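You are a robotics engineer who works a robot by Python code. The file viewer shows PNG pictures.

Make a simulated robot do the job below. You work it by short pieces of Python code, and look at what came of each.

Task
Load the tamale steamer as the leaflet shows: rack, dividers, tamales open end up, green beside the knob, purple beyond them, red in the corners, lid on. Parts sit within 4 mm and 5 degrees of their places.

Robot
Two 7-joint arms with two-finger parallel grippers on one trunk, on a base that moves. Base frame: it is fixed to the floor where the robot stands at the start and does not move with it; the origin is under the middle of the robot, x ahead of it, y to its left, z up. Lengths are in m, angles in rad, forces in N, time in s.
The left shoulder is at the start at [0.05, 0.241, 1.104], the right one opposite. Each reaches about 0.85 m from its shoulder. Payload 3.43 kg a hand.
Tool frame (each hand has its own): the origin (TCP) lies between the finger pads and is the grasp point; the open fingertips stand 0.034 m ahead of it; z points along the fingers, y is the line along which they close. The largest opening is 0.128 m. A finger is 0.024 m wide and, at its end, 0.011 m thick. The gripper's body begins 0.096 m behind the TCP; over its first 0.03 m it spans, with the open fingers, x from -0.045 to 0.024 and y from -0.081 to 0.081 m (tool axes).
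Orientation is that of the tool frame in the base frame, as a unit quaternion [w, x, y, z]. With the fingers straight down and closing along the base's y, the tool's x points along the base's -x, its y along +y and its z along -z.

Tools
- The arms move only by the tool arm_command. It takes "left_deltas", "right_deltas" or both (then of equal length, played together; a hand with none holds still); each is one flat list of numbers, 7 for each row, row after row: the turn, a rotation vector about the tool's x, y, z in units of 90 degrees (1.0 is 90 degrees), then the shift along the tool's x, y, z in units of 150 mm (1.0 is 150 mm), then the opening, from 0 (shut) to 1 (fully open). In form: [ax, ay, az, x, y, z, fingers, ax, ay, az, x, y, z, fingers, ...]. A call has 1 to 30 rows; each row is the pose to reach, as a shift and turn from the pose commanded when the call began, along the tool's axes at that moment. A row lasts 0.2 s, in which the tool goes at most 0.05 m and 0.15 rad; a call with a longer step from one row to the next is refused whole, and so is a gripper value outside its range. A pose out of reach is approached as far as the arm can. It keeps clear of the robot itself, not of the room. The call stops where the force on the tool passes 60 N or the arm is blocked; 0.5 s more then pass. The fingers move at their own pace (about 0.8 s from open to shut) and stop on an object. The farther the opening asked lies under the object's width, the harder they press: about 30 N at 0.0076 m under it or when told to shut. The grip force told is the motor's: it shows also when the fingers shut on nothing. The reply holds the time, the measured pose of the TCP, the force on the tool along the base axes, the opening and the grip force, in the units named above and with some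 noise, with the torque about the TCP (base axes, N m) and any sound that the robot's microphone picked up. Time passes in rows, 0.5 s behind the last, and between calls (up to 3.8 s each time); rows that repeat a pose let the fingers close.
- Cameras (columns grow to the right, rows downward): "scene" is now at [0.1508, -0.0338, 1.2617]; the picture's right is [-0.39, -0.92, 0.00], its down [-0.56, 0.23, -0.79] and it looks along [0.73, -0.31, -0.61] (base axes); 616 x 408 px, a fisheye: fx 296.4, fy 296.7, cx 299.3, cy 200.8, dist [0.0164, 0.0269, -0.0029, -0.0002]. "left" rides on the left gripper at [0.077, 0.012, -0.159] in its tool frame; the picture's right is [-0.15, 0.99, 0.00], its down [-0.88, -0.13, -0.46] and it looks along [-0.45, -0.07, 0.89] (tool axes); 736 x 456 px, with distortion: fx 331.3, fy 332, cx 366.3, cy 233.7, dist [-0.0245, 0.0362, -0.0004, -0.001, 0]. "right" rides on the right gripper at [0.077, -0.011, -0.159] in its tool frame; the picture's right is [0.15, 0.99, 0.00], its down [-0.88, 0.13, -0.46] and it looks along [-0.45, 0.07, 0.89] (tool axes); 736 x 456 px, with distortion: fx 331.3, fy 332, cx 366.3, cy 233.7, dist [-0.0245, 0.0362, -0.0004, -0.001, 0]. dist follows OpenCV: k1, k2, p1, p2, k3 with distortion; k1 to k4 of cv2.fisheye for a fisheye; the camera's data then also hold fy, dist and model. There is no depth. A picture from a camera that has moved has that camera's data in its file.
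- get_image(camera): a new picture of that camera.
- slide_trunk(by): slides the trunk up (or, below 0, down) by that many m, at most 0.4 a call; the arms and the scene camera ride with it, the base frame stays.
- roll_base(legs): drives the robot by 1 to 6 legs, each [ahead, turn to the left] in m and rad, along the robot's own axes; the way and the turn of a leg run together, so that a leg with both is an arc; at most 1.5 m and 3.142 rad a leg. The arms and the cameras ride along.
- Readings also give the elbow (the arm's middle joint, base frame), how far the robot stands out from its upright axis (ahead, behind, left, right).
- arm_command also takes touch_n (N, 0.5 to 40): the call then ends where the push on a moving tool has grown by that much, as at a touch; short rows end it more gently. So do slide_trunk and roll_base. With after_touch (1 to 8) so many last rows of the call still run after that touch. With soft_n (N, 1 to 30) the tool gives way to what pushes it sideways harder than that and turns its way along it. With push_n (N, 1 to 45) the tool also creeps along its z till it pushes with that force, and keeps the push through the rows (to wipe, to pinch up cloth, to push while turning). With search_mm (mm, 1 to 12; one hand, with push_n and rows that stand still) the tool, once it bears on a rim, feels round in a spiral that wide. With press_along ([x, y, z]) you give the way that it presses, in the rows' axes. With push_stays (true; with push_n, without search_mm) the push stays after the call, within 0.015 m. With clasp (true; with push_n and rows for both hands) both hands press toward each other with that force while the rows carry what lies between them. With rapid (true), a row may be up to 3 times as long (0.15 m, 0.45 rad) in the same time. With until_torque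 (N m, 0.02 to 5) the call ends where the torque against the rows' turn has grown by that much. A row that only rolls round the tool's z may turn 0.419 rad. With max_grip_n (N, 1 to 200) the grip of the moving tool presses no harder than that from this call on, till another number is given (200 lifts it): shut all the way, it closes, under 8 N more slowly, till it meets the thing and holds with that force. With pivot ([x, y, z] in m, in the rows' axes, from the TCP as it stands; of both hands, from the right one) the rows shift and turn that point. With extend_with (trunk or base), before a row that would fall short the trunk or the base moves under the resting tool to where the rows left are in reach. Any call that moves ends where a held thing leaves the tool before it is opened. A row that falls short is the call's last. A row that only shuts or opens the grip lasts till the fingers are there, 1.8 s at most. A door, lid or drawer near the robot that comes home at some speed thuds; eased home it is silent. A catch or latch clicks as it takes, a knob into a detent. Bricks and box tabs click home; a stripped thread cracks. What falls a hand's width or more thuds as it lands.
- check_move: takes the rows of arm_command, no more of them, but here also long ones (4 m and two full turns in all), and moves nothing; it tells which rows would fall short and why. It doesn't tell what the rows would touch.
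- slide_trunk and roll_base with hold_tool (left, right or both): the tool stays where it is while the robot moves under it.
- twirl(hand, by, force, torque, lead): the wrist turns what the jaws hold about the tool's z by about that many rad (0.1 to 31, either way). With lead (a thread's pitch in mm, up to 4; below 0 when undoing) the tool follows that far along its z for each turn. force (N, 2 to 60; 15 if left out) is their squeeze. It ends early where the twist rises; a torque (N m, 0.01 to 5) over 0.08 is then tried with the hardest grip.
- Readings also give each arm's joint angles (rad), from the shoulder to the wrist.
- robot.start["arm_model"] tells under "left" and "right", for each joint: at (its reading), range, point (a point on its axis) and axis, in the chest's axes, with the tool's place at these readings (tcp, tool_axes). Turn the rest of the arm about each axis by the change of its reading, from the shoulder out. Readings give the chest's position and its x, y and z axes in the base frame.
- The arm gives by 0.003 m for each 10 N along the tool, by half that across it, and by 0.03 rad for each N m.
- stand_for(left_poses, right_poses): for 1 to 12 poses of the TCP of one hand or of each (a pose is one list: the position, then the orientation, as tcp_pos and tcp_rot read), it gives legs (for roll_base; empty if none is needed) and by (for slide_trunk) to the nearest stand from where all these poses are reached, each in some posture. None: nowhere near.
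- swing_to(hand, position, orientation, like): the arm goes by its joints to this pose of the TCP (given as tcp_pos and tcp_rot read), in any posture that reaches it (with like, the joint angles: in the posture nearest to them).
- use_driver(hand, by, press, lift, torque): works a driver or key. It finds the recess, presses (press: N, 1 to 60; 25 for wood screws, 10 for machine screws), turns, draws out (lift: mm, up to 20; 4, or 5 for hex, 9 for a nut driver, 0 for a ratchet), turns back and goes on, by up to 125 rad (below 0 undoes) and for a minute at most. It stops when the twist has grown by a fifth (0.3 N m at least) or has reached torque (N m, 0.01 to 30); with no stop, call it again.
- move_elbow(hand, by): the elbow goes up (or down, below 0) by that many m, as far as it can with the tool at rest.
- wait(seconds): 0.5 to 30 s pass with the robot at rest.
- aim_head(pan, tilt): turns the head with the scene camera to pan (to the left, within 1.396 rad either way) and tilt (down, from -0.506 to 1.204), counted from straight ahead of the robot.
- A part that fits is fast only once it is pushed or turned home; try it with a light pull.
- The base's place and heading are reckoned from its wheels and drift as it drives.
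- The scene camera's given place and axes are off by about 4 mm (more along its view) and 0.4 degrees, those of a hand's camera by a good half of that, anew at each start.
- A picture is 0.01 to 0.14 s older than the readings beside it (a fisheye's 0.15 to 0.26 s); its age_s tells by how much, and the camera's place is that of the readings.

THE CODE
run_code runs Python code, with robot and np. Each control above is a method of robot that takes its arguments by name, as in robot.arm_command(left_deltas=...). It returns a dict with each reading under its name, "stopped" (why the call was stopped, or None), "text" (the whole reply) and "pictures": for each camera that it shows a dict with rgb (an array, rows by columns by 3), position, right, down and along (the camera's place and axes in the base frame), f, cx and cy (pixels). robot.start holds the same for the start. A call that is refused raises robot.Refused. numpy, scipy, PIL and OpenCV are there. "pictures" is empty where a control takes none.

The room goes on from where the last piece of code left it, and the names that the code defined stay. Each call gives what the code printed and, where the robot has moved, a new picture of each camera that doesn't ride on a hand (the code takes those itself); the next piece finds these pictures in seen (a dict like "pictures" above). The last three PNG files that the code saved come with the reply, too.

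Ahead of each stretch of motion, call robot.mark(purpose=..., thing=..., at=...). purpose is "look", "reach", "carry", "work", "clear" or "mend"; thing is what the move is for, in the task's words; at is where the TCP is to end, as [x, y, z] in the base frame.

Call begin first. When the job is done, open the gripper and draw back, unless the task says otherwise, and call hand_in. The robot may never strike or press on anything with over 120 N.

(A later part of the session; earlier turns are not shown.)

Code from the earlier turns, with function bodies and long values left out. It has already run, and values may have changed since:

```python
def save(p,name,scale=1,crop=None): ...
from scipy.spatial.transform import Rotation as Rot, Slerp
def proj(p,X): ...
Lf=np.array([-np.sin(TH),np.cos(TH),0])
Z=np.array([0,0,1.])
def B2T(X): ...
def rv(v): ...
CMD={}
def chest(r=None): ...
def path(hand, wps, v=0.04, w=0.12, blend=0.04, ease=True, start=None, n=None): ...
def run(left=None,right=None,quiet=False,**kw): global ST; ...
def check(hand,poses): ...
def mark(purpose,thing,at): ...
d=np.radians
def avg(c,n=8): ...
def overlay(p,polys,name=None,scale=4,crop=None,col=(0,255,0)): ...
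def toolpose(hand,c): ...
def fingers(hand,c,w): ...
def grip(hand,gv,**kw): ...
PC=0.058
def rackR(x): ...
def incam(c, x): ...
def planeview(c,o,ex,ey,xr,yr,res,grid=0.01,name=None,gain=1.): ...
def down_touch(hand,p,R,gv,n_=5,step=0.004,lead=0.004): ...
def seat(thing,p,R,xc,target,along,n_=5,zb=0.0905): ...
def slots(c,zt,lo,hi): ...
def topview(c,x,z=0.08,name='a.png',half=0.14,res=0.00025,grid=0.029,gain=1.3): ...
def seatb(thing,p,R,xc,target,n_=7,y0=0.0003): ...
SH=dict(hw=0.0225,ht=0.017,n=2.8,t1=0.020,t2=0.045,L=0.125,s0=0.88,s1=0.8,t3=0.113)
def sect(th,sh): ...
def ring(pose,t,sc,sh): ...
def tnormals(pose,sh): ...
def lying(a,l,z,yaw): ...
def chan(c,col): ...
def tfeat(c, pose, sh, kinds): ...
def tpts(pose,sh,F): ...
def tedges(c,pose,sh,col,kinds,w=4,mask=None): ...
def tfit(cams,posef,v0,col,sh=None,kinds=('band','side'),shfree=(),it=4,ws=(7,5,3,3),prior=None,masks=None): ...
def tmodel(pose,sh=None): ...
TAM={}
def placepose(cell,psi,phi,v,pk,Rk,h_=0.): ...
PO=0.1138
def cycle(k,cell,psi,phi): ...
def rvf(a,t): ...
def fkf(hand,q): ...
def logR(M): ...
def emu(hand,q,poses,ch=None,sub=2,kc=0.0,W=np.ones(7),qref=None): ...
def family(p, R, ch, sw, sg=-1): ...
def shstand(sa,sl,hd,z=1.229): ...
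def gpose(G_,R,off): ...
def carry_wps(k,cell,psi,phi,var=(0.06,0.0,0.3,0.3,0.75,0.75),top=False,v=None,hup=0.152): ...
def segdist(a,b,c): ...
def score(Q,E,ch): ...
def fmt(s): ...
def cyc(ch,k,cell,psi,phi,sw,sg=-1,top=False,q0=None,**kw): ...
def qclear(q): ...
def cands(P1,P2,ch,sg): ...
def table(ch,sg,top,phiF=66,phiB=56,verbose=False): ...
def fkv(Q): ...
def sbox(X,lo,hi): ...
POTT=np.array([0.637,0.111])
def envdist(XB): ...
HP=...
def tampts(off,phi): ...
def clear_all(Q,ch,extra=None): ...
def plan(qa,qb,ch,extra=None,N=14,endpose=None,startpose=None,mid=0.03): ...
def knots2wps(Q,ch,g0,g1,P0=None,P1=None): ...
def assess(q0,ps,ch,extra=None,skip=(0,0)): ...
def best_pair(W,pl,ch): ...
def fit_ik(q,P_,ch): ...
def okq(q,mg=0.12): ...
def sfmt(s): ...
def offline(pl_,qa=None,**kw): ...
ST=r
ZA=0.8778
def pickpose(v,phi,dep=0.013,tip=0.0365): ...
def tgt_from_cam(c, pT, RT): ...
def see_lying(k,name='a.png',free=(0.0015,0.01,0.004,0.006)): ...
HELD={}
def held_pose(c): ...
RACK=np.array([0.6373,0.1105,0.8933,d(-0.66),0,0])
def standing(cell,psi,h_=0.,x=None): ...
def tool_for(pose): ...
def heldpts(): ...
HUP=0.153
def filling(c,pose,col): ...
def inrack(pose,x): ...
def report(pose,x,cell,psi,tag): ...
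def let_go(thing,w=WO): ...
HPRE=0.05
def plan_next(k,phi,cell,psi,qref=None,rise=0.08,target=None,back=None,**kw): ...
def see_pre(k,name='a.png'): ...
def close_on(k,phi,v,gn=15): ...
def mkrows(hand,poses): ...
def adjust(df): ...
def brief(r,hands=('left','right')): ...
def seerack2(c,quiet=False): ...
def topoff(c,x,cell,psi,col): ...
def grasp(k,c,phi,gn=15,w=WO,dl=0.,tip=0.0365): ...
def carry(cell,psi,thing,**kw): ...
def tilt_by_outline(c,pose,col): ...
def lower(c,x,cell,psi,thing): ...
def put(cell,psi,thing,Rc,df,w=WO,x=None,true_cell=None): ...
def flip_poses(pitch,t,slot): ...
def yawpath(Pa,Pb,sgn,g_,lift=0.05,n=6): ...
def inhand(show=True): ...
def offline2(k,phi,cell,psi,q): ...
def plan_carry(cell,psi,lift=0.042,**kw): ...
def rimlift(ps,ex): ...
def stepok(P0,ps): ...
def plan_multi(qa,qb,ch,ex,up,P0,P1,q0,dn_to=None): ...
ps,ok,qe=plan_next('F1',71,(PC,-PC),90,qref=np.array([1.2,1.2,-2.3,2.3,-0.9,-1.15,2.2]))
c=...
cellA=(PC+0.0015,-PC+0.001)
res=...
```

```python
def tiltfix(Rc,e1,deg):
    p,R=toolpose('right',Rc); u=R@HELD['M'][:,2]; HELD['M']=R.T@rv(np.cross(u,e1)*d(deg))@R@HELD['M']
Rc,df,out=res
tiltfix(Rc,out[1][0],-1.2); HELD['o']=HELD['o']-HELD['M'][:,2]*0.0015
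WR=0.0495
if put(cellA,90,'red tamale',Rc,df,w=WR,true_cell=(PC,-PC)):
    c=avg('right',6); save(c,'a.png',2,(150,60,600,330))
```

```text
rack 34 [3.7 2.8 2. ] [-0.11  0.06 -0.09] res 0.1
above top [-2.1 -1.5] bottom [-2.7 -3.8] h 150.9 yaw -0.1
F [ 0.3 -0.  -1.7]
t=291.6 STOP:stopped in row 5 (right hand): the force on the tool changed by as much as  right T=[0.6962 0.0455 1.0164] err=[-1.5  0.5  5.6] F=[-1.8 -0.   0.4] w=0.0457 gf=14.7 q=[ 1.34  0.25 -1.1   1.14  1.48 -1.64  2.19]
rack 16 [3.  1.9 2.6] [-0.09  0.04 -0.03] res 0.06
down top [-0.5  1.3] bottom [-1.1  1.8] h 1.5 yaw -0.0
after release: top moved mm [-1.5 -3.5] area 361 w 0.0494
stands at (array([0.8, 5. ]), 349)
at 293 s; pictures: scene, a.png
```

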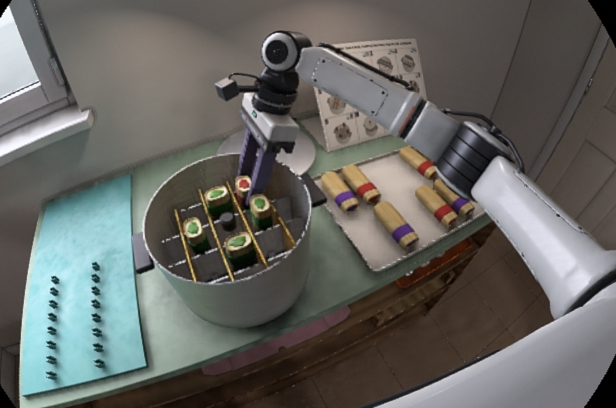

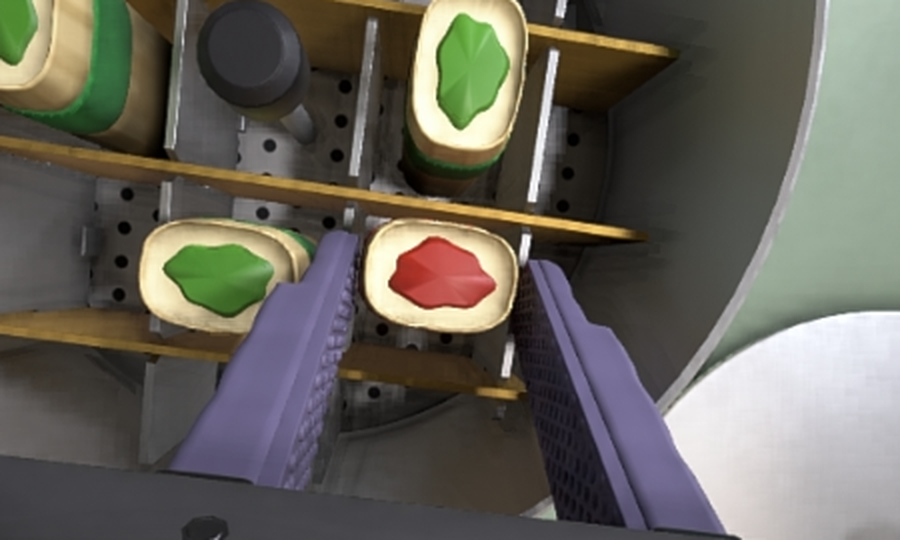

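```python
c=avg('right',10); x=seerack2(c); off,ar=topoff(c,x,(PC,-PC),90,'R'); print(off,ar)
K=incam(c,x); planeview(K,[PC,-PC,0.12],[0,-1,0],[1,0,0],(-0.04,0.04),(-0.04,0.04),0.0002,0.01,'b.png')
def recentre(c,x,cell,psi,off,goal,thing,w,Rfix=None):
    cur=standing(np.array(cell)+off/1000,d(psi),0,x); pT,RT=tool_for(cur); p,R=tgt_from_cam(c,pT,RT); p0,R0,g0=CMD['right']
    p[2]=p0[2]+0.0005; print('move',B2T(p-p0)*1000,np.degrees(Rot.from_matrix(R@R0.T).magnitude()))
    mark('mend',thing,p)
    run(right=path('right',[(p,R,g0)],v=0.002,w=0.012,ease=False),quiet=True); grip('right',0,max_grip_n=15)
    c1=avg('right',6); x1=seerack2(c1); o1,_=topoff(c1,x1,cell,psi,HELD['col']); print('gripped at',o1)
    dv=rackR(RACK)@np.r_[np.array(goal)-o1/1000,0]
    run(right=[(p+Z*0.002,R,0),(p+Z*0.003+dv*0.4,R,0),(p+Z*0.003+dv,R,0)],quiet=True)
    down_touch('right',p+dv-Z*0.004,R,0,2.5,step=0.002,lead=0.001)
    c=let_go(thing,w); x3=seerack2(c,True); print('stands at',topoff(c,x3,cell,psi,HELD['col'])); return c
tiltfix(c,out[1][0],+1.2)
c=recentre(c,x,(PC,-PC),90,off,(0.001,0.0),'red tamale',WR)
save(c,'a.png',2,(150,60,600,330))
```

```text
rack 18 [4.4 1.7 0.8] [ 0.1   0.06 -0.13] res 0.08
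[0.9 5.1] 360
move [-1.061   3.3368  0.5   ] 1.3958528501900453
t=294.2  right T=[0.6959 0.0488 1.0168] err=[-0.8  0.4  1.2] F=[ 0.6 -0.2 -0.2] w=0.0454 gf=14.8 q=[ 1.35  0.23 -1.11  1.14  1.46 -1.64  2.21]
rack 20 [3.5 1.7 0.5] [-0.08 -0.04 -0.11] res 0.1
gripped at [1.1 4.2]
t=296.6 STOP:stopped in row 5 (right hand): the force on the tool changed by as much as  right T=[0.6949 0.0444 1.0168] err=[-1.6  0.2  5.2] F=[-0.4  0.5 -0.6] w=0.0454 gf=15.0 q=[ 1.35  0.24 -1.11  1.15  1.46 -1.65  2.2 ]
after release: top moved mm [-0.6  1.3] area 370 w 0.0496
stands at (array([0.3, 0.2]), 377)
at 298 s; pictures: scene, b.png, a.png
```

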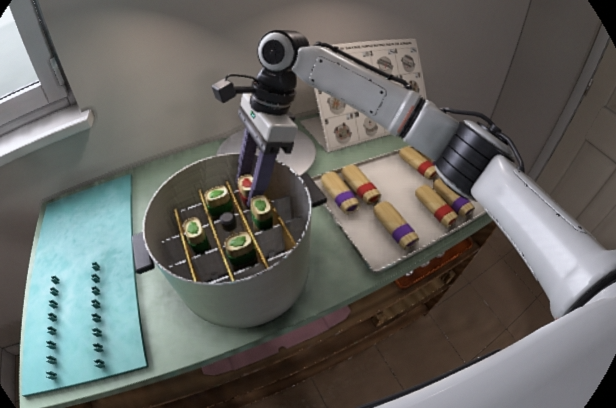

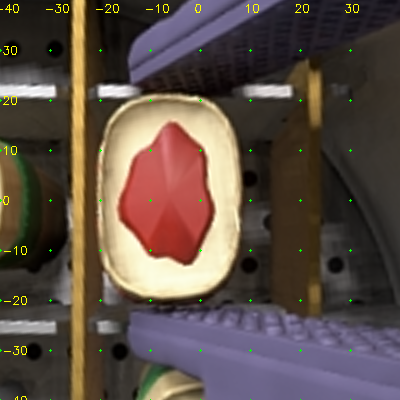

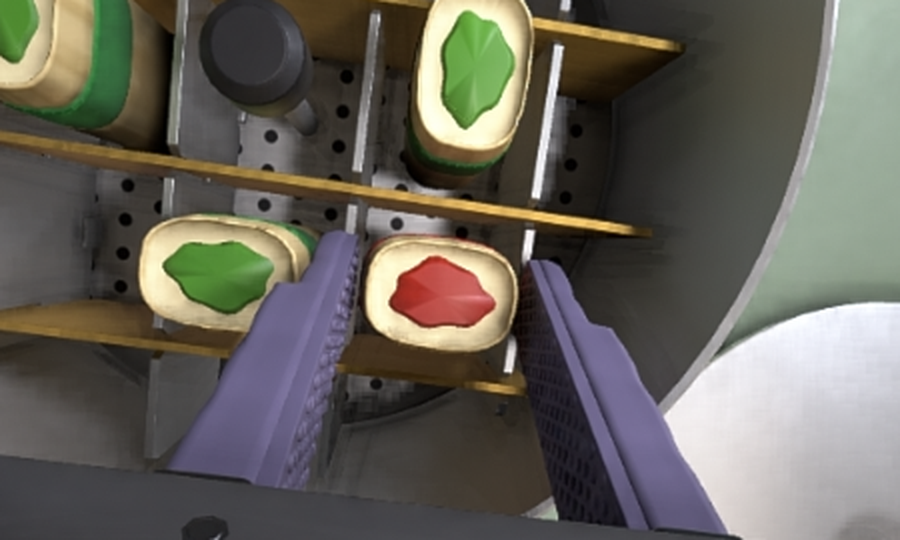

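```python
import io,contextlib
def quiet(f,*a,**k):
    b=io.StringIO()
    with contextlib.redirect_stdout(b): r_=f(*a,**k)
    return r_,b.getvalue()
RC={180:(-PC,-PC-0.001),90:(-PC-0.001,PC),360:(PC,PC+0.002)}
for k,phi in(('F4',68),('B2',62),('B5',62)):
    (ps,ok,qe),t=quiet(plan_next,k,phi,None,None); print(k,t.strip().replace('\n',' '))
    for psi in RC:
        _,t=quiet(offline2,k,phi,RC[psi],psi,qe); print(t.strip().split('\n')[-1][:110])
```

```text
F4 return rows=28 m=0.26 j=6 vmax=0.14 err=0.0003 env=0.02 slf=0.186 q6=-0.43 [-0.67  0.77  0.53  1.97  1.48 -0.43 -0.63] every row is in reach
   next carry F4 180 rows=35 m=0.0 j=6 vmax=0.16 err=0.0003 env=0.01 slf=0.164 q6=-0.4 lift=0.0 [ 1.9  0.1 -1.
   next carry F4 90 rows=34 m=0.22 j=7 vmax=0.19 err=0.0002 env=0.01 slf=0.174 q6=-0.4 lift=0.0 [ 1.6  0.2 -1.
   next carry F4 360 rows=34 m=0.24 j=6 vmax=0.15 err=0.0002 env=0.01 slf=0.152 q6=-0.4 lift=0.002 [ 1.7 -0.1 
B2 return rows=20 m=0.26 j=6 vmax=0.1 err=0.0003 env=0.007 slf=0.186 q6=-0.58 [ 1.06  1.25 -1.58  2.   -0.04 -0.58  1.52] every row is in reach
Traceback (most recent call last):
  File "code94", line 11, in <module>
    _,t=quiet(offline2,k,phi,RC[psi],psi,qe); print(t.strip().split('\n')[-1][:110])
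        ~~~~~^^^^^^^^^^^^^^^^^^^^^^^^^^^^^^^
  File "code94", line 5, in quiet
    with contextlib.redirect_stdout(b): r_=f(*a,**k)
                                           ~^^^^^^^^
  File "code89", line 21, in offline2
    Cb=cands(up,pl,ch,-1); qb=Cb[np.argmin(np.linalg.norm(Cb-qa,axis=1))]; ex=np.array([np.r_[Ho+HM[:,2]*t,0.017] for t in(0.015,0.045,0.075,0.103)])
                                                          ~~^~~
ValueError: operands could not be broadcast together with shapes (0,) (7,)
at 298 s; pictures: scene
```

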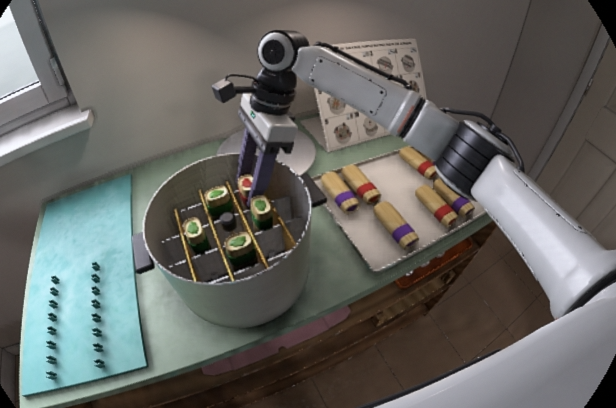

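```python
ps,ok,qe=plan_next('B2',62,RC[90],90)
def see_band(k,c):
    col,v0=TAM[k]; v,_,e,n_=tfit([c],lambda v:lying(v0[0],v[0],v[1],v0[3]),v0[1:3],col,kinds=('band',),ws=(8,5,3,3),prior=[0.02,0.01])
    print(k,'band offset l,z',((v-v0[1:3])*1000).round(1),round(e,2),n_); return v-v0[1:3]
if ok:
    mark('reach','red tamale',pickpose(TAM['B2'][1],d(62))[0]); r=run(right=ps); c=see_pre('B2'); db=see_band('B2',c); see_band('B1',c)
```

```text
return rows=20 m=0.26 j=6 vmax=0.1 err=0.0003 env=0.007 slf=0.186 q6=-0.58 [ 1.06  1.25 -1.58  2.   -0.04 -0.58  1.52]
every row is in reach
carry rows=27 m=0.24 j=7 vmax=0.15 err=0.0003 env=0.01 slf=0.174 q6=-0.55 lift=0.0
   next carry B2 90 rows=27 m=0.24 j=7 vmax=0.15 err=0.0003 env=0.01 slf=0.174 q6=-0.55 lift=0.0 [ 1.5  0.2 -1.   1.6  1.7 -1.7  2.8]
t=302.4  right T=[ 0.641  -0.2267  0.9448] err=[-1.6 -1.   1.4] F=[ 0.6 -0.6  0. ] w=0.0538 gf=0.0 q=[ 1.03  1.26 -1.54  2.   -0.03 -0.58  1.49]
B2 filling offset (wide=left, up) mm [-3.4  1.9] area 872 cam bias [-0.0001  0.0005 -0.0004]
B2 band offset l,z [0.1 0.3] 0.2 [8]
B1 band offset l,z [-0.2  1. ] 0.34 [24]
at 302 s; pictures: scene, a.png
```

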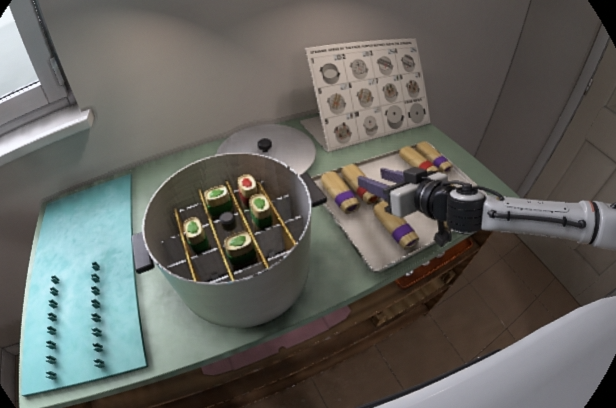

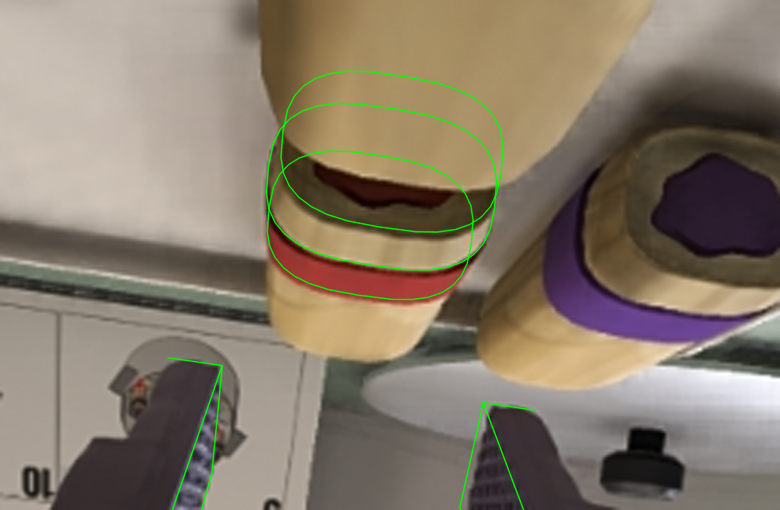

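```python
TAM['B2'][1][2]+=0.0005
if grasp('B2',c,62,dl=-0.0004,tip=0.0355):
    res=carry(RC[90],90,'red tamale')
```

```text
filling not used 875.36
down F [ 0.2 -0.2  0.3]
t=305.1  right T=[ 0.6427 -0.2265  0.8942] err=[ 0.  -0.5  1.9] F=[-0.3 -0.5 -0.5] w=0.0454 gf=14.9 q=[ 0.89  1.18 -1.52  1.88 -0.26 -0.53  1.66]
carry rows=27 m=0.24 j=7 vmax=0.15 err=0.0002 env=0.01 slf=0.173 q6=-0.53 lift=0.0
every row is in reach
t=310.0  right T=[0.5772 0.1542 1.1699] err=[-1.  -1.4  3.4] F=[-0.4 -0.1 -0.2] w=0.0454 gf=14.9 q=[ 1.52  0.24 -1.01  1.61  1.74 -1.67  2.76]
  left toward [ 1.  -0.2  0. ] tilt 0.0 centre -2.8 score 1.02
  scene toward [-0.1  1.   0. ] tilt 0.9 centre -2.8 score 0.45
  filling [-0.5  0.1] 358
at 310 s; pictures: scene, a.png
```

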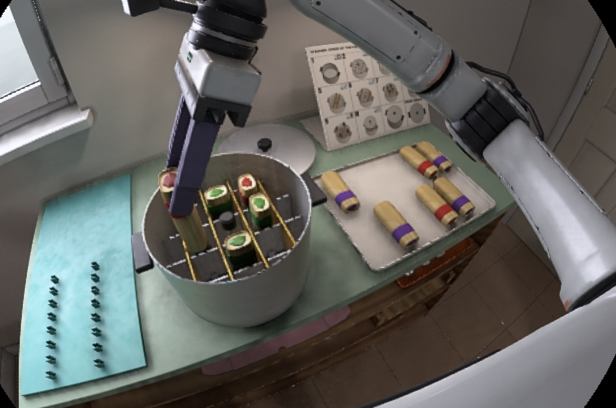

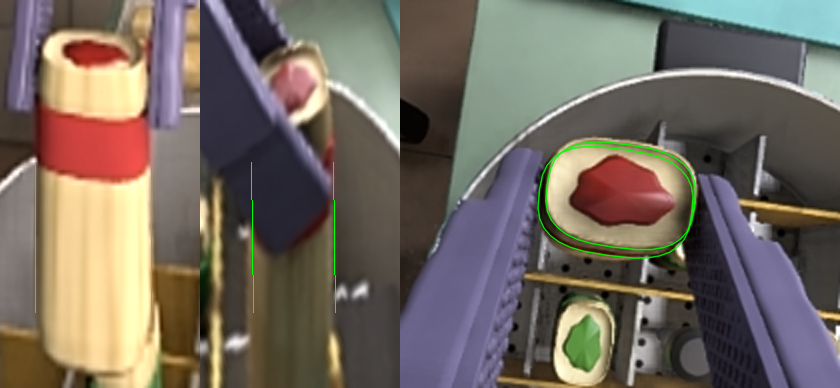

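```python
Rc,df,out=res
put(RC[90],90,'red tamale',Rc,df,w=WR,true_cell=(-PC,PC))
```

```text
rack 11 [2.5 1.4 1.8] [-0.02  0.14 -0.08] res 0.14
above top [-2.7 -0.6] bottom [-2.6 -0.8] h 152.7 yaw -0.0
F [ 0.1 -0.4 -1.3]
t=313.9 STOP:stopped in row 5 (right hand): the force on the tool changed by as much as  right T=[0.5805 0.1556 1.0179] err=[-0.7 -0.9  9.2] F=[-0.2 -0.6 -0.1] w=0.0454 gf=14.5 q=[ 1.23  0.32 -1.17  1.7   1.51 -1.46  2.66]
rack 8 [4.7 1.7 1.6] [0.07 0.09 0.09] res 0.06
down top [0.9 0.3] bottom [0.7 0.6] h 0.4 yaw -0.1
after release: top moved mm [-0.4  0.5] area 352 w 0.0491
stands at (array([-1.2,  0.4]), 356)
at 316 s; pictures: scene
```

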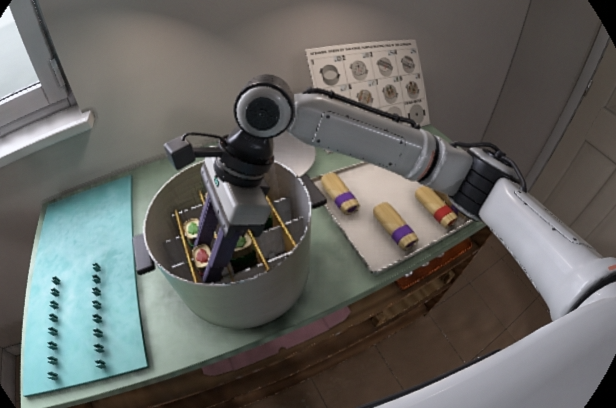

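```python
print(RC)
ps,ok,qe=plan_next('F4',68,RC[180],180)
print(ok,len(ps))
import inspect
```

```text
{180: (-0.058, -0.059000000000000004), 90: (-0.059000000000000004, 0.058), 360: (0.058, 0.060000000000000005)}
return rows=29 m=0.29 j=7 vmax=0.15 err=0.0003 env=0.021 slf=0.175 q6=-0.33 [-0.74  0.86  0.5   1.97  1.53 -0.33 -0.62]
every row is in reach
carry rows=37 m=0.0 j=6 vmax=0.17 err=0.0003 env=0.01 slf=0.164 q6=-0.3 lift=0.0
   next carry F4 180 rows=37 m=0.0 j=6 vmax=0.17 err=0.0003 env=0.01 slf=0.164 q6=-0.3 lift=0.0 [ 1.9  0.1 -1.6  1.   2.1 -2.   0.8]
True 29
at 316 s; pictures: scene
```

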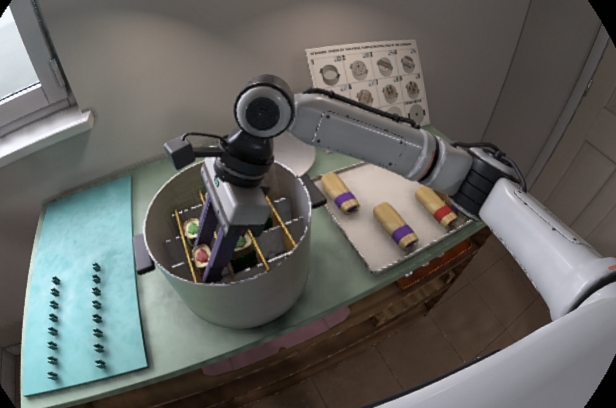

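```python
k='F4'; phi=68
mark('reach','red tamale',pickpose(TAM[k][1],d(phi))[0]); run(right=ps); c=see_pre(k)
```

```text
t=322.2  right T=[ 0.493  -0.3531  0.9413] err=[-1.4 -0.9  0.6] F=[ 0.7 -1.   0.2] w=0.0523 gf=0.0 q=[-0.73  0.84  0.51  1.96  1.54 -0.35 -0.65]
F4 filling offset (wide=left, up) mm [-0.3  0.5] area 380 cam bias [ 0.0005  0.0004 -0.0017]
at 322 s; pictures: scene, a.png
```

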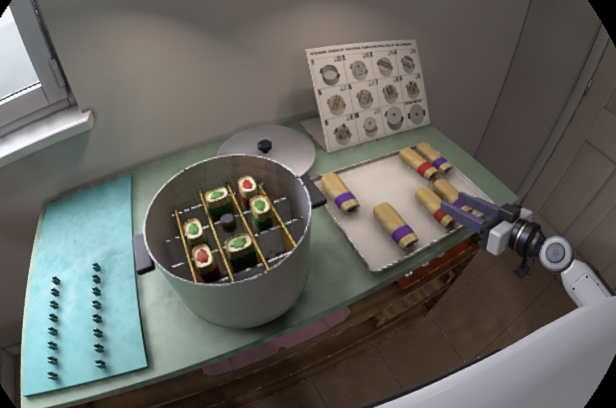

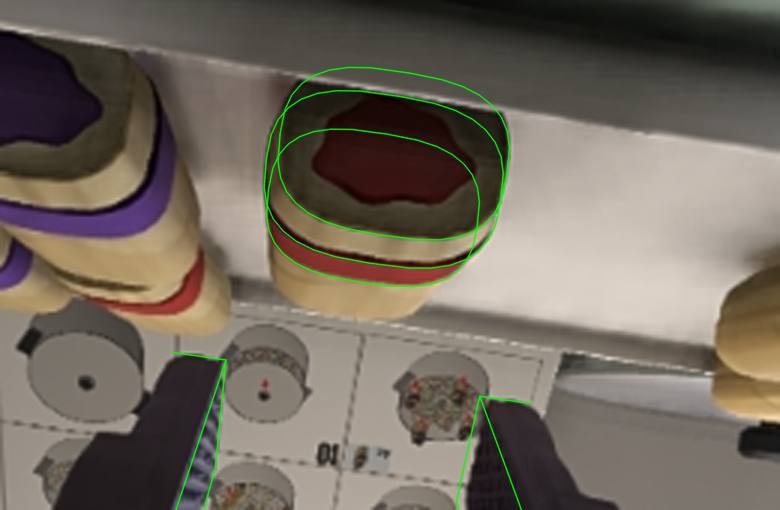

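```python
SB=avg('scene',12); RB1=c
if grasp(k,c,phi,dl=0,tip=0.0355): res=carry(RC[180],180,'red tamale')
```

```text
down F [-0.8  0.3 -0.3]
t=324.6  right T=[ 0.4937 -0.3532  0.891 ] err=[-0.2 -0.9  0.3] F=[ 0.6  0.6 -0.4] w=0.0456 gf=14.8 q=[-0.61  0.73  0.4   1.83  1.67 -0.37 -0.92]
carry rows=37 m=0.0 j=6 vmax=0.16 err=0.0003 env=0.01 slf=0.164 q6=-0.34 lift=0.0
every row is in reach
t=332.1  right T=[0.5893 0.051  1.166 ] err=[-0.2 -0.5 -0.8] F=[-0.4  0.8 -1.2] w=0.0456 gf=15.0 q=[ 1.94  0.1  -1.68  1.03  2.2  -1.98  0.79]
  left toward [ 1.  -0.2 -0. ] tilt 0.9 centre 0.2 score 0.69
  scene toward [ 0.3  1.  -0. ] tilt 0.0 centre -4.0 score 0.5
  filling [-0.2 -0.1] 370
at 332 s; pictures: scene, a.png
```

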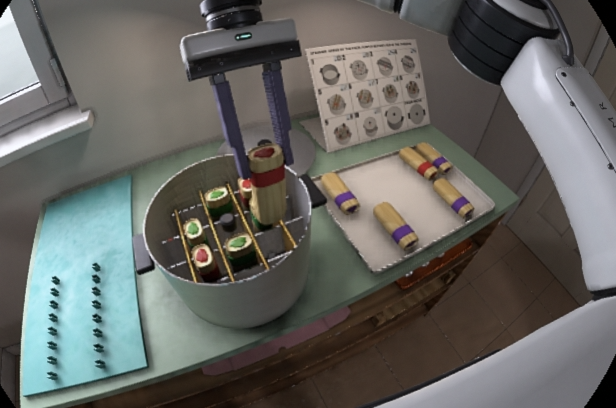

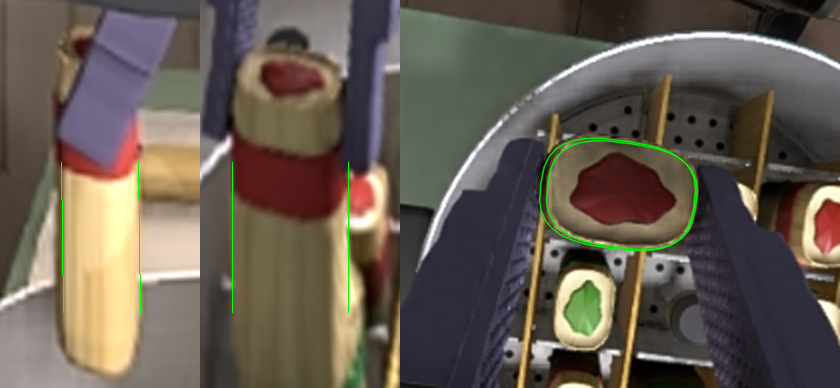

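```python
SB2=avg('scene',12)
Rc,df,out=res
put(RC[180],180,'red tamale',Rc,df,w=WR,true_cell=(-PC,-PC))
```

```text
rack 16 [0.8 0.8 0.9] [ 0.03 -0.03  0.01] res 0.07
above top [-0.4 -0.5] bottom [-0.8 -0.4] h 150.7 yaw 0.1
F [ 0.1 -0.3 -1. ]
t=336.2 STOP:stopped in row 5 (right hand): the force on the tool changed by as much as  right T=[0.5895 0.0501 1.0171] err=[-0.4 -1.7  6. ] F=[-0.3  0.  -1.2] w=0.0456 gf=14.9 q=[ 1.74  0.14 -1.85  1.19  2.1  -1.68  0.78]
rack 8 [0.1 1.2 1.7] [-0.12 -0.04 -0.05] res 0.11
down top [-1.  -0.7] bottom [-1.3 -0.6] h 0.0 yaw 0.2
after release: top moved mm [-0.1 -0.2] area 369 w 0.0496
stands at (array([-1. , -1.8]), 374)
at 337 s; pictures: scene
```

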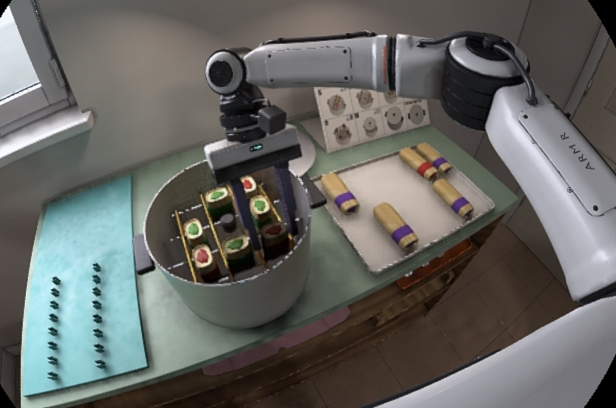

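```python
print({k:(v[0],np.round(v[1],4)) for k,v in TAM.items()})
S=avg('scene',16)
for kk in ['B1','F2','F5','B6','B5']:
    col,v0=TAM[kk]
    for cam in (S,SB2):
        s0=np.array([v0[0],v0[1]-(0.005 if kk=='B5' else 0),v0[3]+(d(3) if kk=='B5' else 0)])
        v,_,e,n_=tfit([cam],lambda v:lying(v[0],v[1],ZA,v[2]),s0,col,ws=(4,3,2,2),prior=[0.01,0.01,0.2])
        print(kk,((v[:2]-v0[:2])*1000).round(1),round(np.degrees(v[2]),1),round(np.degrees(v0[3]),1),round(e,2),n_)
u=proj(S,lying(*TAM['B5'][1])[0]).astype(int)
cs=[]
for kk in ['F5','B6','B5']: cs+=tmodel(lying(*TAM[kk][1]))
overlay(S,cs,'a.png',8,(u[0]-45,u[1]-40,u[0]+55,u[1]+50))
save(S,'b.png',8,(u[0]-45,u[1]-40,u[0]+55,u[1]+50))
```

```text
{'F1': ('R', array([ 0.5022, -0.1538,  0.8778, -0.0391])), 'F2': ('P', array([ 0.4999, -0.2198,  0.8778, -0.0364])), 'F3': ('G', array([ 0.4974, -0.2857,  0.8778, -0.0375])), 'F4': ('R', array([ 0.495 , -0.3517,  0.8778, -0.0386])), 'F5': ('P', array([ 0.4926, -0.4168,  0.8778, -0.0444])), 'F6': ('G', array([ 0.4904, -0.4939,  0.8778, -0.0471])), 'B1': ('P', array([ 0.6426, -0.1623,  0.8778, -0.051 ])), 'B2': ('R', array([ 0.6427, -0.2251,  0.8783, -0.036 ])), 'B3': ('G', array([ 0.6402, -0.2903,  0.8778, -0.0411])), 'B5': ('R', array([ 0.6355, -0.4231,  0.8778, -0.0419])), 'B6': ('P', array([ 0.633 , -0.4875,  0.8778, -0.0528])), 'B4': ('G', array([ 0.7428, -0.3713,  0.8778,  3.1107])), 'G4': ('G', array([ 0.4971, -0.2849,  0.8778, -0.0413]))}
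B1 [-4.7 -0.9] -2.6 -2.9 0.28 [68]
B1 [-4.1 -1.2] -2.6 -2.9 0.24 [69]
F2 [-2.9 -2.2] -1.7 -2.1 0.23 [71]
F2 [-2.6 -2.5] -1.7 -2.1 0.24 [72]
F5 [-1.9 -1.7] -2.2 -2.5 0.21 [72]
F5 [-1.6 -2.3] -2.2 -2.5 0.23 [72]
B6 [-2.1 -2. ] -1.4 -3.0 0.25 [55]
B6 [-1.6 -2.3] -1.4 -3.0 0.32 [54]
B5 [-0.6 -9.9] 3.9 -2.4 0.24 [60]
B5 [  0.1 -10.8] 4.3 -2.4 0.24 [59]
at 337 s; pictures: a.png, b.png
```

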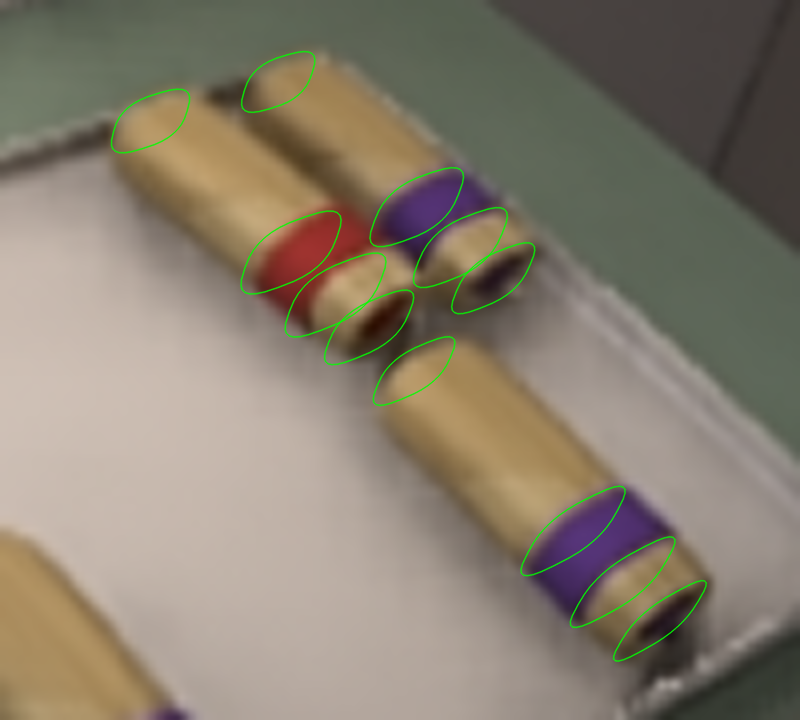

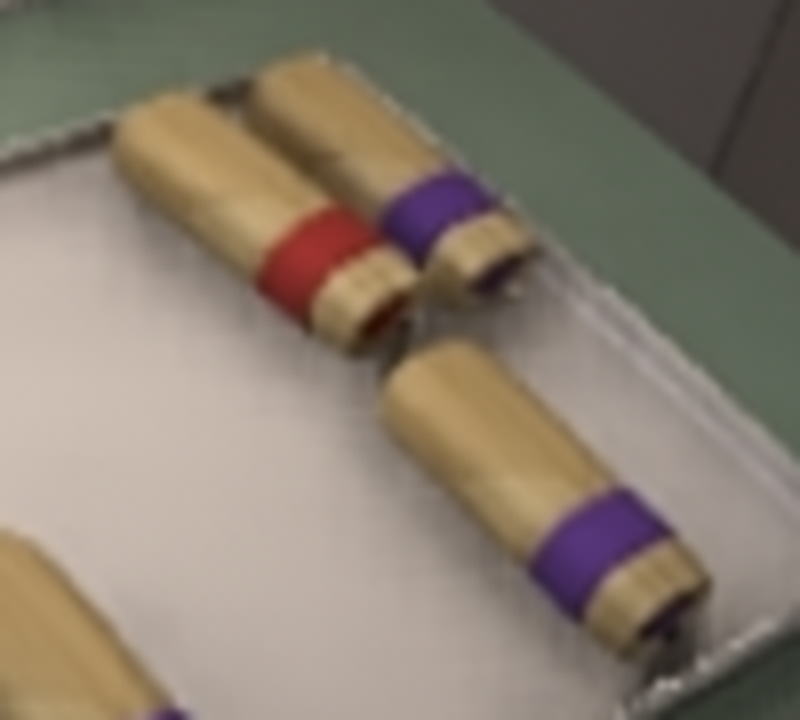

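```python
TAM['B5']=('R',np.array([0.637,-0.4313,0.8778,d(3.6)]))
ps,ok,qe=plan_next('B5',62,RC[360],360)
print(ok,SH,HPRE)
```

```text
return rows=24 m=0.22 j=6 vmax=0.12 err=0.0001 env=0.02 slf=0.171 q6=-0.33 [ 0.62  1.29 -0.93  1.31  2.45 -0.33 -1.17]
every row is in reach
carry rows=34 m=0.33 j=5 vmax=0.08 err=0.0003 env=0.01 slf=0.154 q6=-0.34 lift=0.0
   next carry B5 360 rows=34 m=0.33 j=5 vmax=0.08 err=0.0003 env=0.01 slf=0.154 q6=-0.34 lift=0.0 [ 1.9  0.  -1.5  1.4  1.4 -1.5 -1.9]
True {'hw': 0.0228, 'ht': 0.0158, 'n': 2.8, 't1': 0.0175, 't2': 0.0412, 'L': 0.12, 's0': 0.88, 's1': 0.8, 't3': 0.11} 0.05
at 337 s; pictures: scene
```

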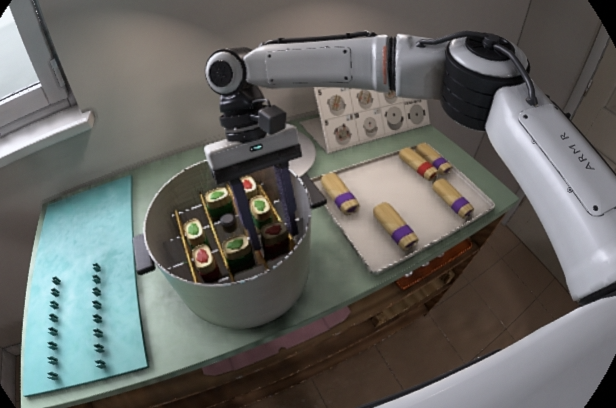

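```python
ps,ok,qe=plan_next('B5',60,RC[360],360)
print(ok)
```

```text
return rows=23 m=0.22 j=6 vmax=0.11 err=0.0001 env=0.02 slf=0.171 q6=-0.34 [ 0.72  1.31 -1.04  1.32  2.38 -0.34 -1.07]
every row is in reach
carry rows=34 m=0.37 j=5 vmax=0.09 err=0.0003 env=0.01 slf=0.148 q6=-0.33 lift=0.0
   next carry B5 360 rows=34 m=0.37 j=5 vmax=0.09 err=0.0003 env=0.01 slf=0.148 q6=-0.33 lift=0.0 [ 1.9  0.  -1.6  1.5  1.4 -1.5 -1.9]
True
at 337 s; pictures: scene
```

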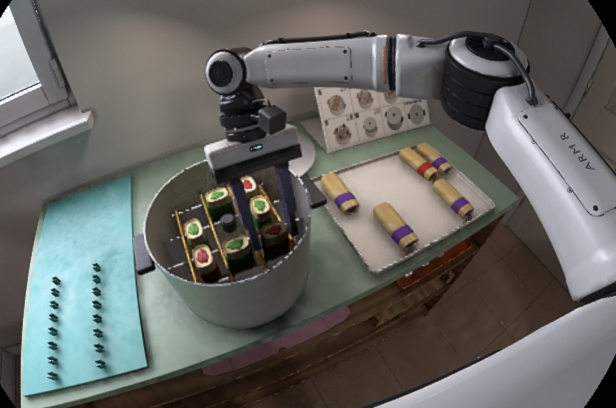

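```python
k='B5'; phi=60
mark('reach','red tamale',pickpose(TAM[k][1],d(phi))[0]); run(right=ps); c=see_pre(k,None)
see_band('B5',c); see_band('B6',c); see_band('F5',c)
u=proj(c,lying(*TAM[k][1])[0]).astype(int); x0=u[0]-150; y0=u[1]-70
overlay(c,tmodel(lying(*TAM['B5'][1]))[:3]+tmodel(lying(*TAM['B6'][1]))[:3]+fingers('right',c,ST['right_grip_width']),'a.png',4,(x0,y0,x0+240,y0+170))
save(c,'b.png',4,(x0,y0,x0+240,y0+170))
```

```text
t=342.0  right T=[ 0.6352 -0.4325  0.9446] err=[-1.9 -0.7  0.4] F=[-0.2  0.3 -0.7] w=0.0525 gf=0.0 q=[ 0.71  1.31 -1.02  1.31  2.38 -0.35 -1.07]
B5 filling offset (wide=left, up) mm [-3.2  1.9] area 670 cam bias [ 0.0004 -0.0001 -0.0023]
B5 band offset l,z [-2.  -0.8] 0.11 [8]
B6 band offset l,z [-0.9 -0. ] 0.28 [12]
F5 band offset l,z [-1.8  1.5] 0.09 [7]
at 342 s; pictures: scene, a.png, b.png
```

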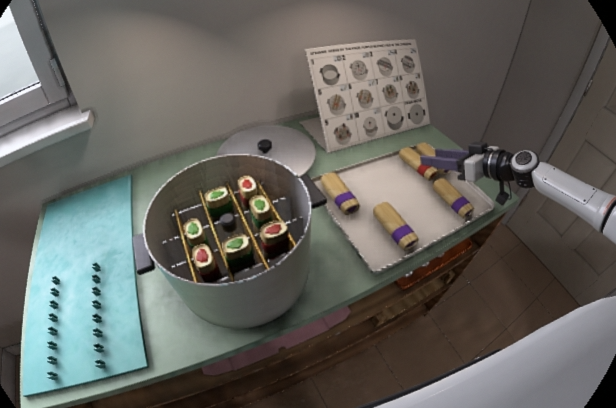

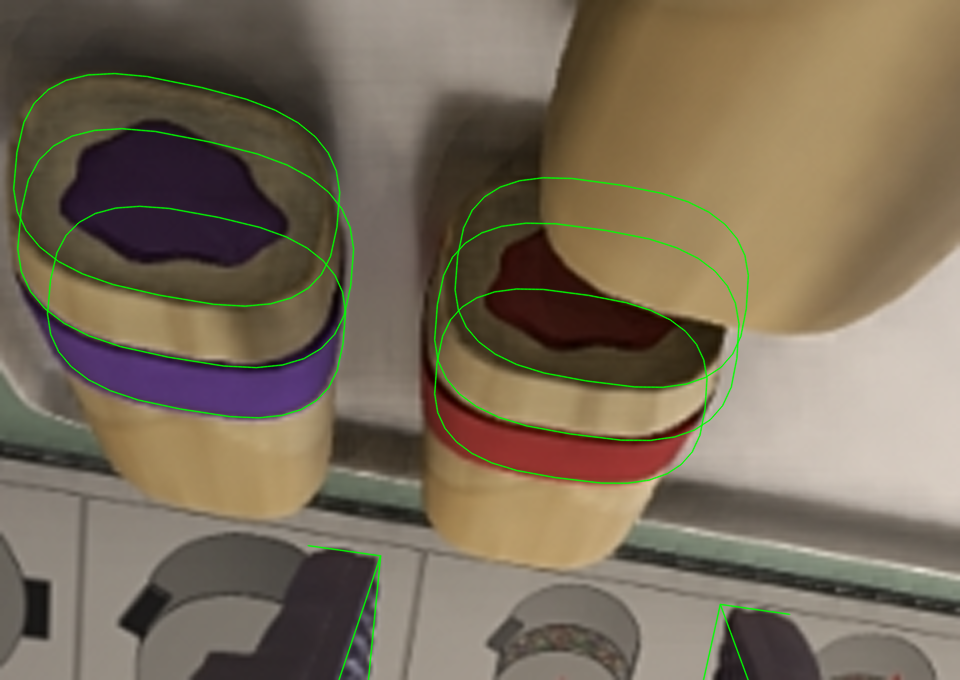

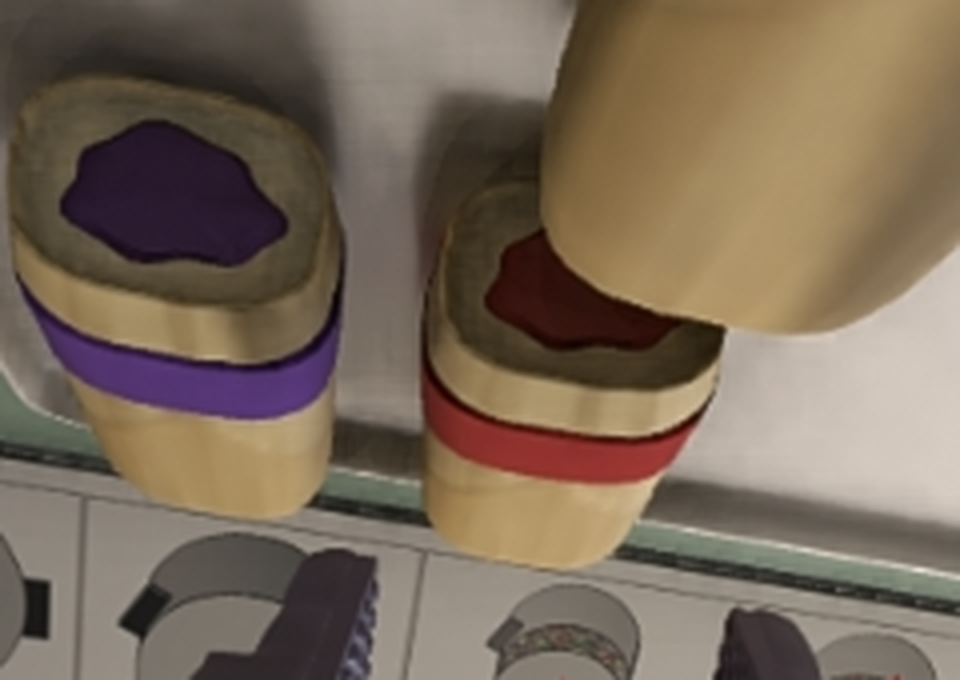

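```python
for kk,s0 in (('B5',[-0.4335,ZA,d(3.6)]),('B6',[-0.4885,ZA,d(-2.5)])):
    col,v0=TAM[kk]
    v,_,e,n_=tfit([c],lambda v:lying(v0[0],v[0],v[1],v[2]),np.array(s0),col,ws=(5,4,3,2),prior=[0.02,0.003,0.3])
    print(kk,v[:2].round(4),np.degrees(v[2]).round(1),e,n_)
    globals()['v'+kk]=np.r_[v0[0],v]
cs=tmodel(lying(*vB5))+tmodel(lying(*vB6))
overlay(c,cs,'a.png',4,(x0,y0,x0+240,y0+170))
```

```text
B5 [-0.4331  0.8777] 3.1 0.3261368253848438 [26]
B6 [-0.4888  0.8779] -2.4 0.29666346288902534 [27]
at 342 s; pictures: a.png
```

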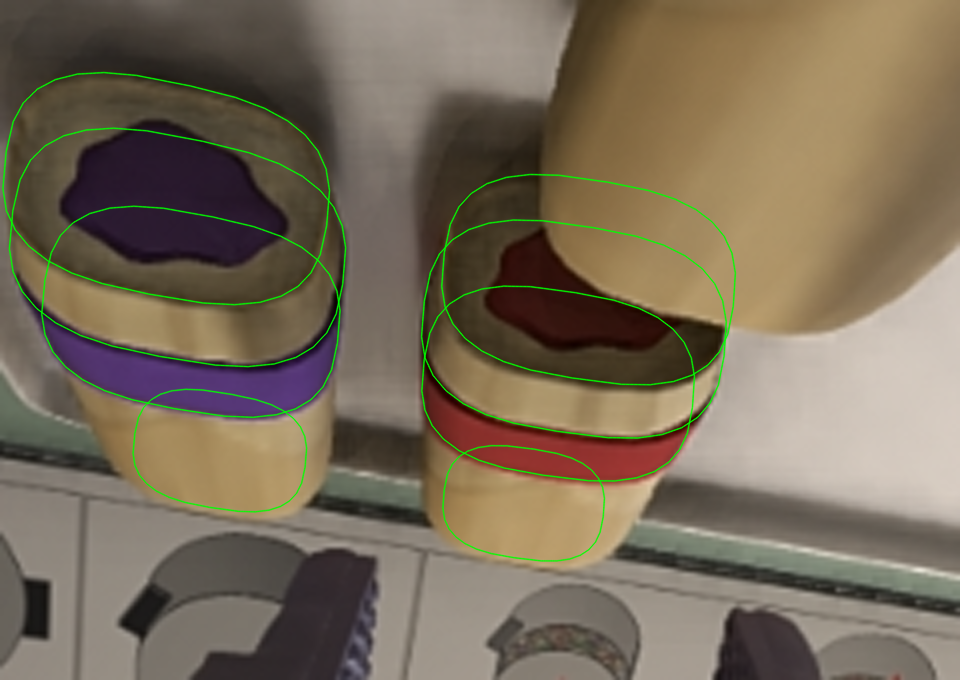

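```python
TAM['B6']=('P',vB6.copy()); v=vB5.copy(); v[1]+=0.0013; v[3]=d(2.4); TAM['B5']=('R',v)
print(filling(c,lying(*v),'R'))
f,ar=filling(c,lying(*v),'R')
assert not 330<ar<410
if grasp(k,c,phi,dl=0,tip=0.0355,w=0.0485): res=carry(RC[360],360,'red tamale')
```

```text
(array([-0.0028,  0.0011]), np.float64(660.6400000000001))
filling not used 660.6400000000001
down F [-0.2  1.1  0.8]
t=344.4  right T=[ 0.6375 -0.432   0.8963] err=[ 0.9 -0.3  1.9] F=[-0.3 -0.1  0.7] w=0.0453 gf=15.2 q=[ 0.56  1.2  -0.9   1.23  2.45 -0.32 -1.23]
carry rows=34 m=0.41 j=5 vmax=0.09 err=0.0003 env=0.01 slf=0.149 q6=-0.3 lift=0.0
every row is in reach
t=350.8  right T=[0.6807 0.1704 1.1681] err=[-0.9 -0.2  1.9] F=[-0.6 -0.7 -0.6] w=0.0453 gf=15.1 q=[ 1.92  0.02 -1.53  1.46  1.42 -1.48 -1.9 ]
  left toward [1.  0.1 0. ] tilt -0.5 centre -1.2 score 1.27
  scene toward [-0.1  1.   0. ] tilt 0.7 centre -1.4 score 0.66
  filling [-0.2 -0.1] 365
at 351 s; pictures: scene, a.png
```

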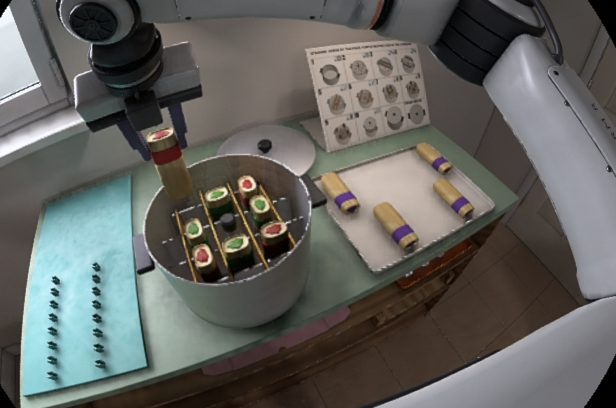

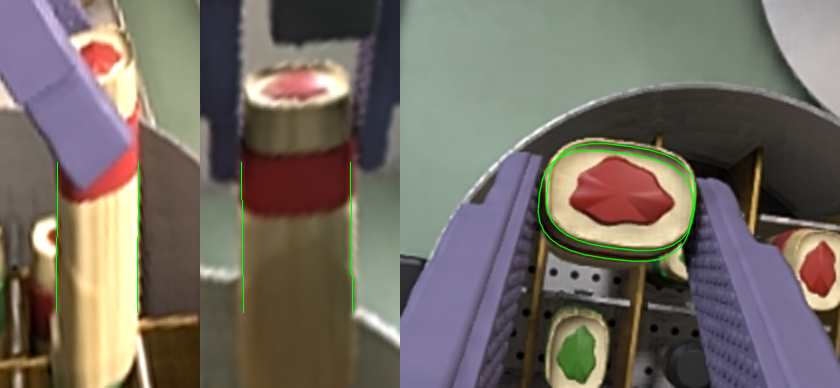

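```python
SB3=avg('scene',12)
Rc,df,out=res
put(RC[360],360,'red tamale',Rc,df,w=WR,true_cell=(PC,PC))
```

```text
rack 11 [ 2.9 -1.3  1.2] [-0.08  0.04  0.  ] res 0.08
above top [-2.   0.1] bottom [-1.6  0.2] h 151.9 yaw 0.0
F [ 0.4  0.2 -0.7]
t=354.8 STOP:stopped in row 5 (right hand): the force on the tool changed by as much as  right T=[0.6836 0.1692 1.0178] err=[ 0.  -1.4  8.4] F=[-0.9  0.  -1.4] w=0.0453 gf=15.0 q=[ 1.7   0.02 -1.73  1.55  1.18 -1.3  -1.73]
rack 7 [ 4.1 -0.8  2.2] [0.02 0.05 0.07] res 0.07
down top [ 0.2 -0.4] bottom [0.8 0.1] h 1.5 yaw -0.0
after release: top moved mm [-0.6  0.4] area 365 w 0.0494
stands at (array([0.8, 2.1]), 373)
at 356 s; pictures: scene
```

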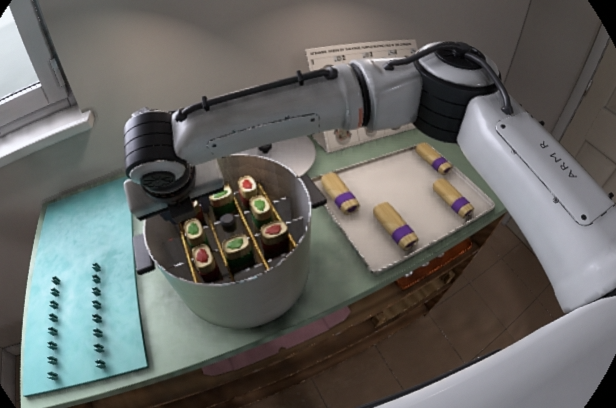

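```python
S=avg('scene',16)
for kk in ['B1','F2','F5','B6']:
    col,v0=TAM[kk]
    for cam in (S,SB3):
        v,_,e,n_=tfit([cam],lambda v:lying(v[0],v[1],ZA,v[2]),v0[[0,1,3]],col,ws=(4,3,2,2),prior=[0.01,0.01,0.2])
        print(kk,((v[:2]-v0[:2])*1000).round(1),round(np.degrees(v[2]),1),round(np.degrees(v0[3]),1),round(e,2),n_)
print(PO,HUP)
```

```text
B1 [-4.6 -1.2] -2.4 -2.9 0.34 [68]
B1 [-4.6 -1.1] -2.4 -2.9 0.25 [68]
F2 [-2.8 -2.1] -1.7 -2.1 0.24 [71]
F2 [-2.9 -2. ] -1.8 -2.1 0.23 [71]
F5 [-2.  -1.7] -2.2 -2.5 0.21 [72]
F5 [-2.  -1.6] -2.2 -2.5 0.21 [72]
B6 [-2.1  0.1] -1.5 -2.4 0.23 [71]
B6 [-2.2  0.3] -1.5 -2.4 0.21 [71]
0.1138 0.153
at 356 s; pictures: none, as the robot has not moved
```

```python
PCELL={180:(-PO,0),360:(PO,0),90:(0,PO),270:(0,-PO)}
def tf_for(k,phi):
    v=TAM[k][1]; pk,Rk=pickpose(v,d(phi),tip=0.0355); o,M=lying(*v); Ho,HM=Rk.T@(o-pk),Rk.T@M
    return lambda pose:(pose[0]-pose[1]@HM.T@Ho,pose[1]@HM.T,0.)
ch=chest()
for psi,cell in PCELL.items():
    for phi in(56,60,62,65,68,72):
        tf=tf_for('F2',phi); up=tf(standing(cell,d(psi),HUP)); pl=tf(standing(cell,d(psi),0))
        Cb=cands(up,pl,ch,-1)
        print(psi,phi,len(Cb),B2T(pl[0]).round(3),B2T(pl[1][:,2]).round(2))
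print(HP.round(3))
```

```text
180 56 0 [0.539 0.112 1.013] [-0.56  0.01 -0.83]
180 60 2 [0.538 0.112 1.013] [-0.5   0.01 -0.87]
180 62 3 [0.537 0.112 1.013] [-0.47  0.01 -0.88]
180 65 4 [0.536 0.112 1.014] [-0.42  0.   -0.91]
180 68 4 [0.534 0.112 1.014] [-0.37  0.   -0.93]
180 72 5 [0.532 0.112 1.014] [-0.31  0.   -0.95]
360 56 12 [0.735 0.109 1.013] [ 0.56 -0.01 -0.83]
360 60 11 [0.737 0.109 1.013] [ 0.5  -0.01 -0.87]
360 62 11 [0.738 0.109 1.013] [ 0.47 -0.01 -0.88]
360 65 11 [0.739 0.109 1.014] [ 0.42 -0.   -0.91]
360 68 11 [0.74  0.109 1.014] [ 0.37 -0.   -0.93]
360 72 11 [0.742 0.109 1.014] [ 0.31 -0.   -0.95]
90 56 10 [0.638 0.208 1.013] [ 0.01  0.56 -0.83]
90 60 9 [0.638 0.21  1.013] [ 0.01  0.5  -0.87]
90 62 9 [0.638 0.211 1.013] [ 0.01  0.47 -0.88]
90 65 9 [0.638 0.212 1.014] [ 0.    0.42 -0.91]
90 68 9 [0.638 0.213 1.014] [ 0.    0.37 -0.93]
90 72 9 [0.639 0.215 1.014] [ 0.    0.31 -0.95]
270 56 3 [0.636 0.013 1.013] [-0.01 -0.56 -0.83]
270 60 4 [0.636 0.011 1.013] [-0.01 -0.5  -0.87]
270 62 4 [0.636 0.01  1.013] [-0.01 -0.47 -0.88]
270 65 5 [0.636 0.009 1.014] [-0.   -0.42 -0.91]
270 68 5 [0.636 0.008 1.014] [-0.   -0.37 -0.93]
270 72 5 [0.636 0.006 1.014] [-0.   -0.31 -0.95]
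[[ 0.     0.03   0.026  0.012]
 [ 0.    -0.03   0.026  0.012]
 [ 0.     0.035 -0.03   0.014]
 [ 0.    -0.035 -0.03   0.014]
 [-0.035 -0.07  -0.105  0.012]
 [-0.035  0.    -0.105  0.012]
 [-0.035  0.07  -0.105  0.012]
 [ 0.014 -0.07  -0.105  0.012]
 [ 0.014  0.    -0.105  0.012]
 [ 0.014  0.07  -0.105  0.012]
 [ 0.088 -0.011 -0.168  0.019]
 [ 0.     0.    -0.17   0.04 ]
 [ 0.     0.    -0.236  0.06 ]]
at 356 s; pictures: none, as the robot has not moved
```

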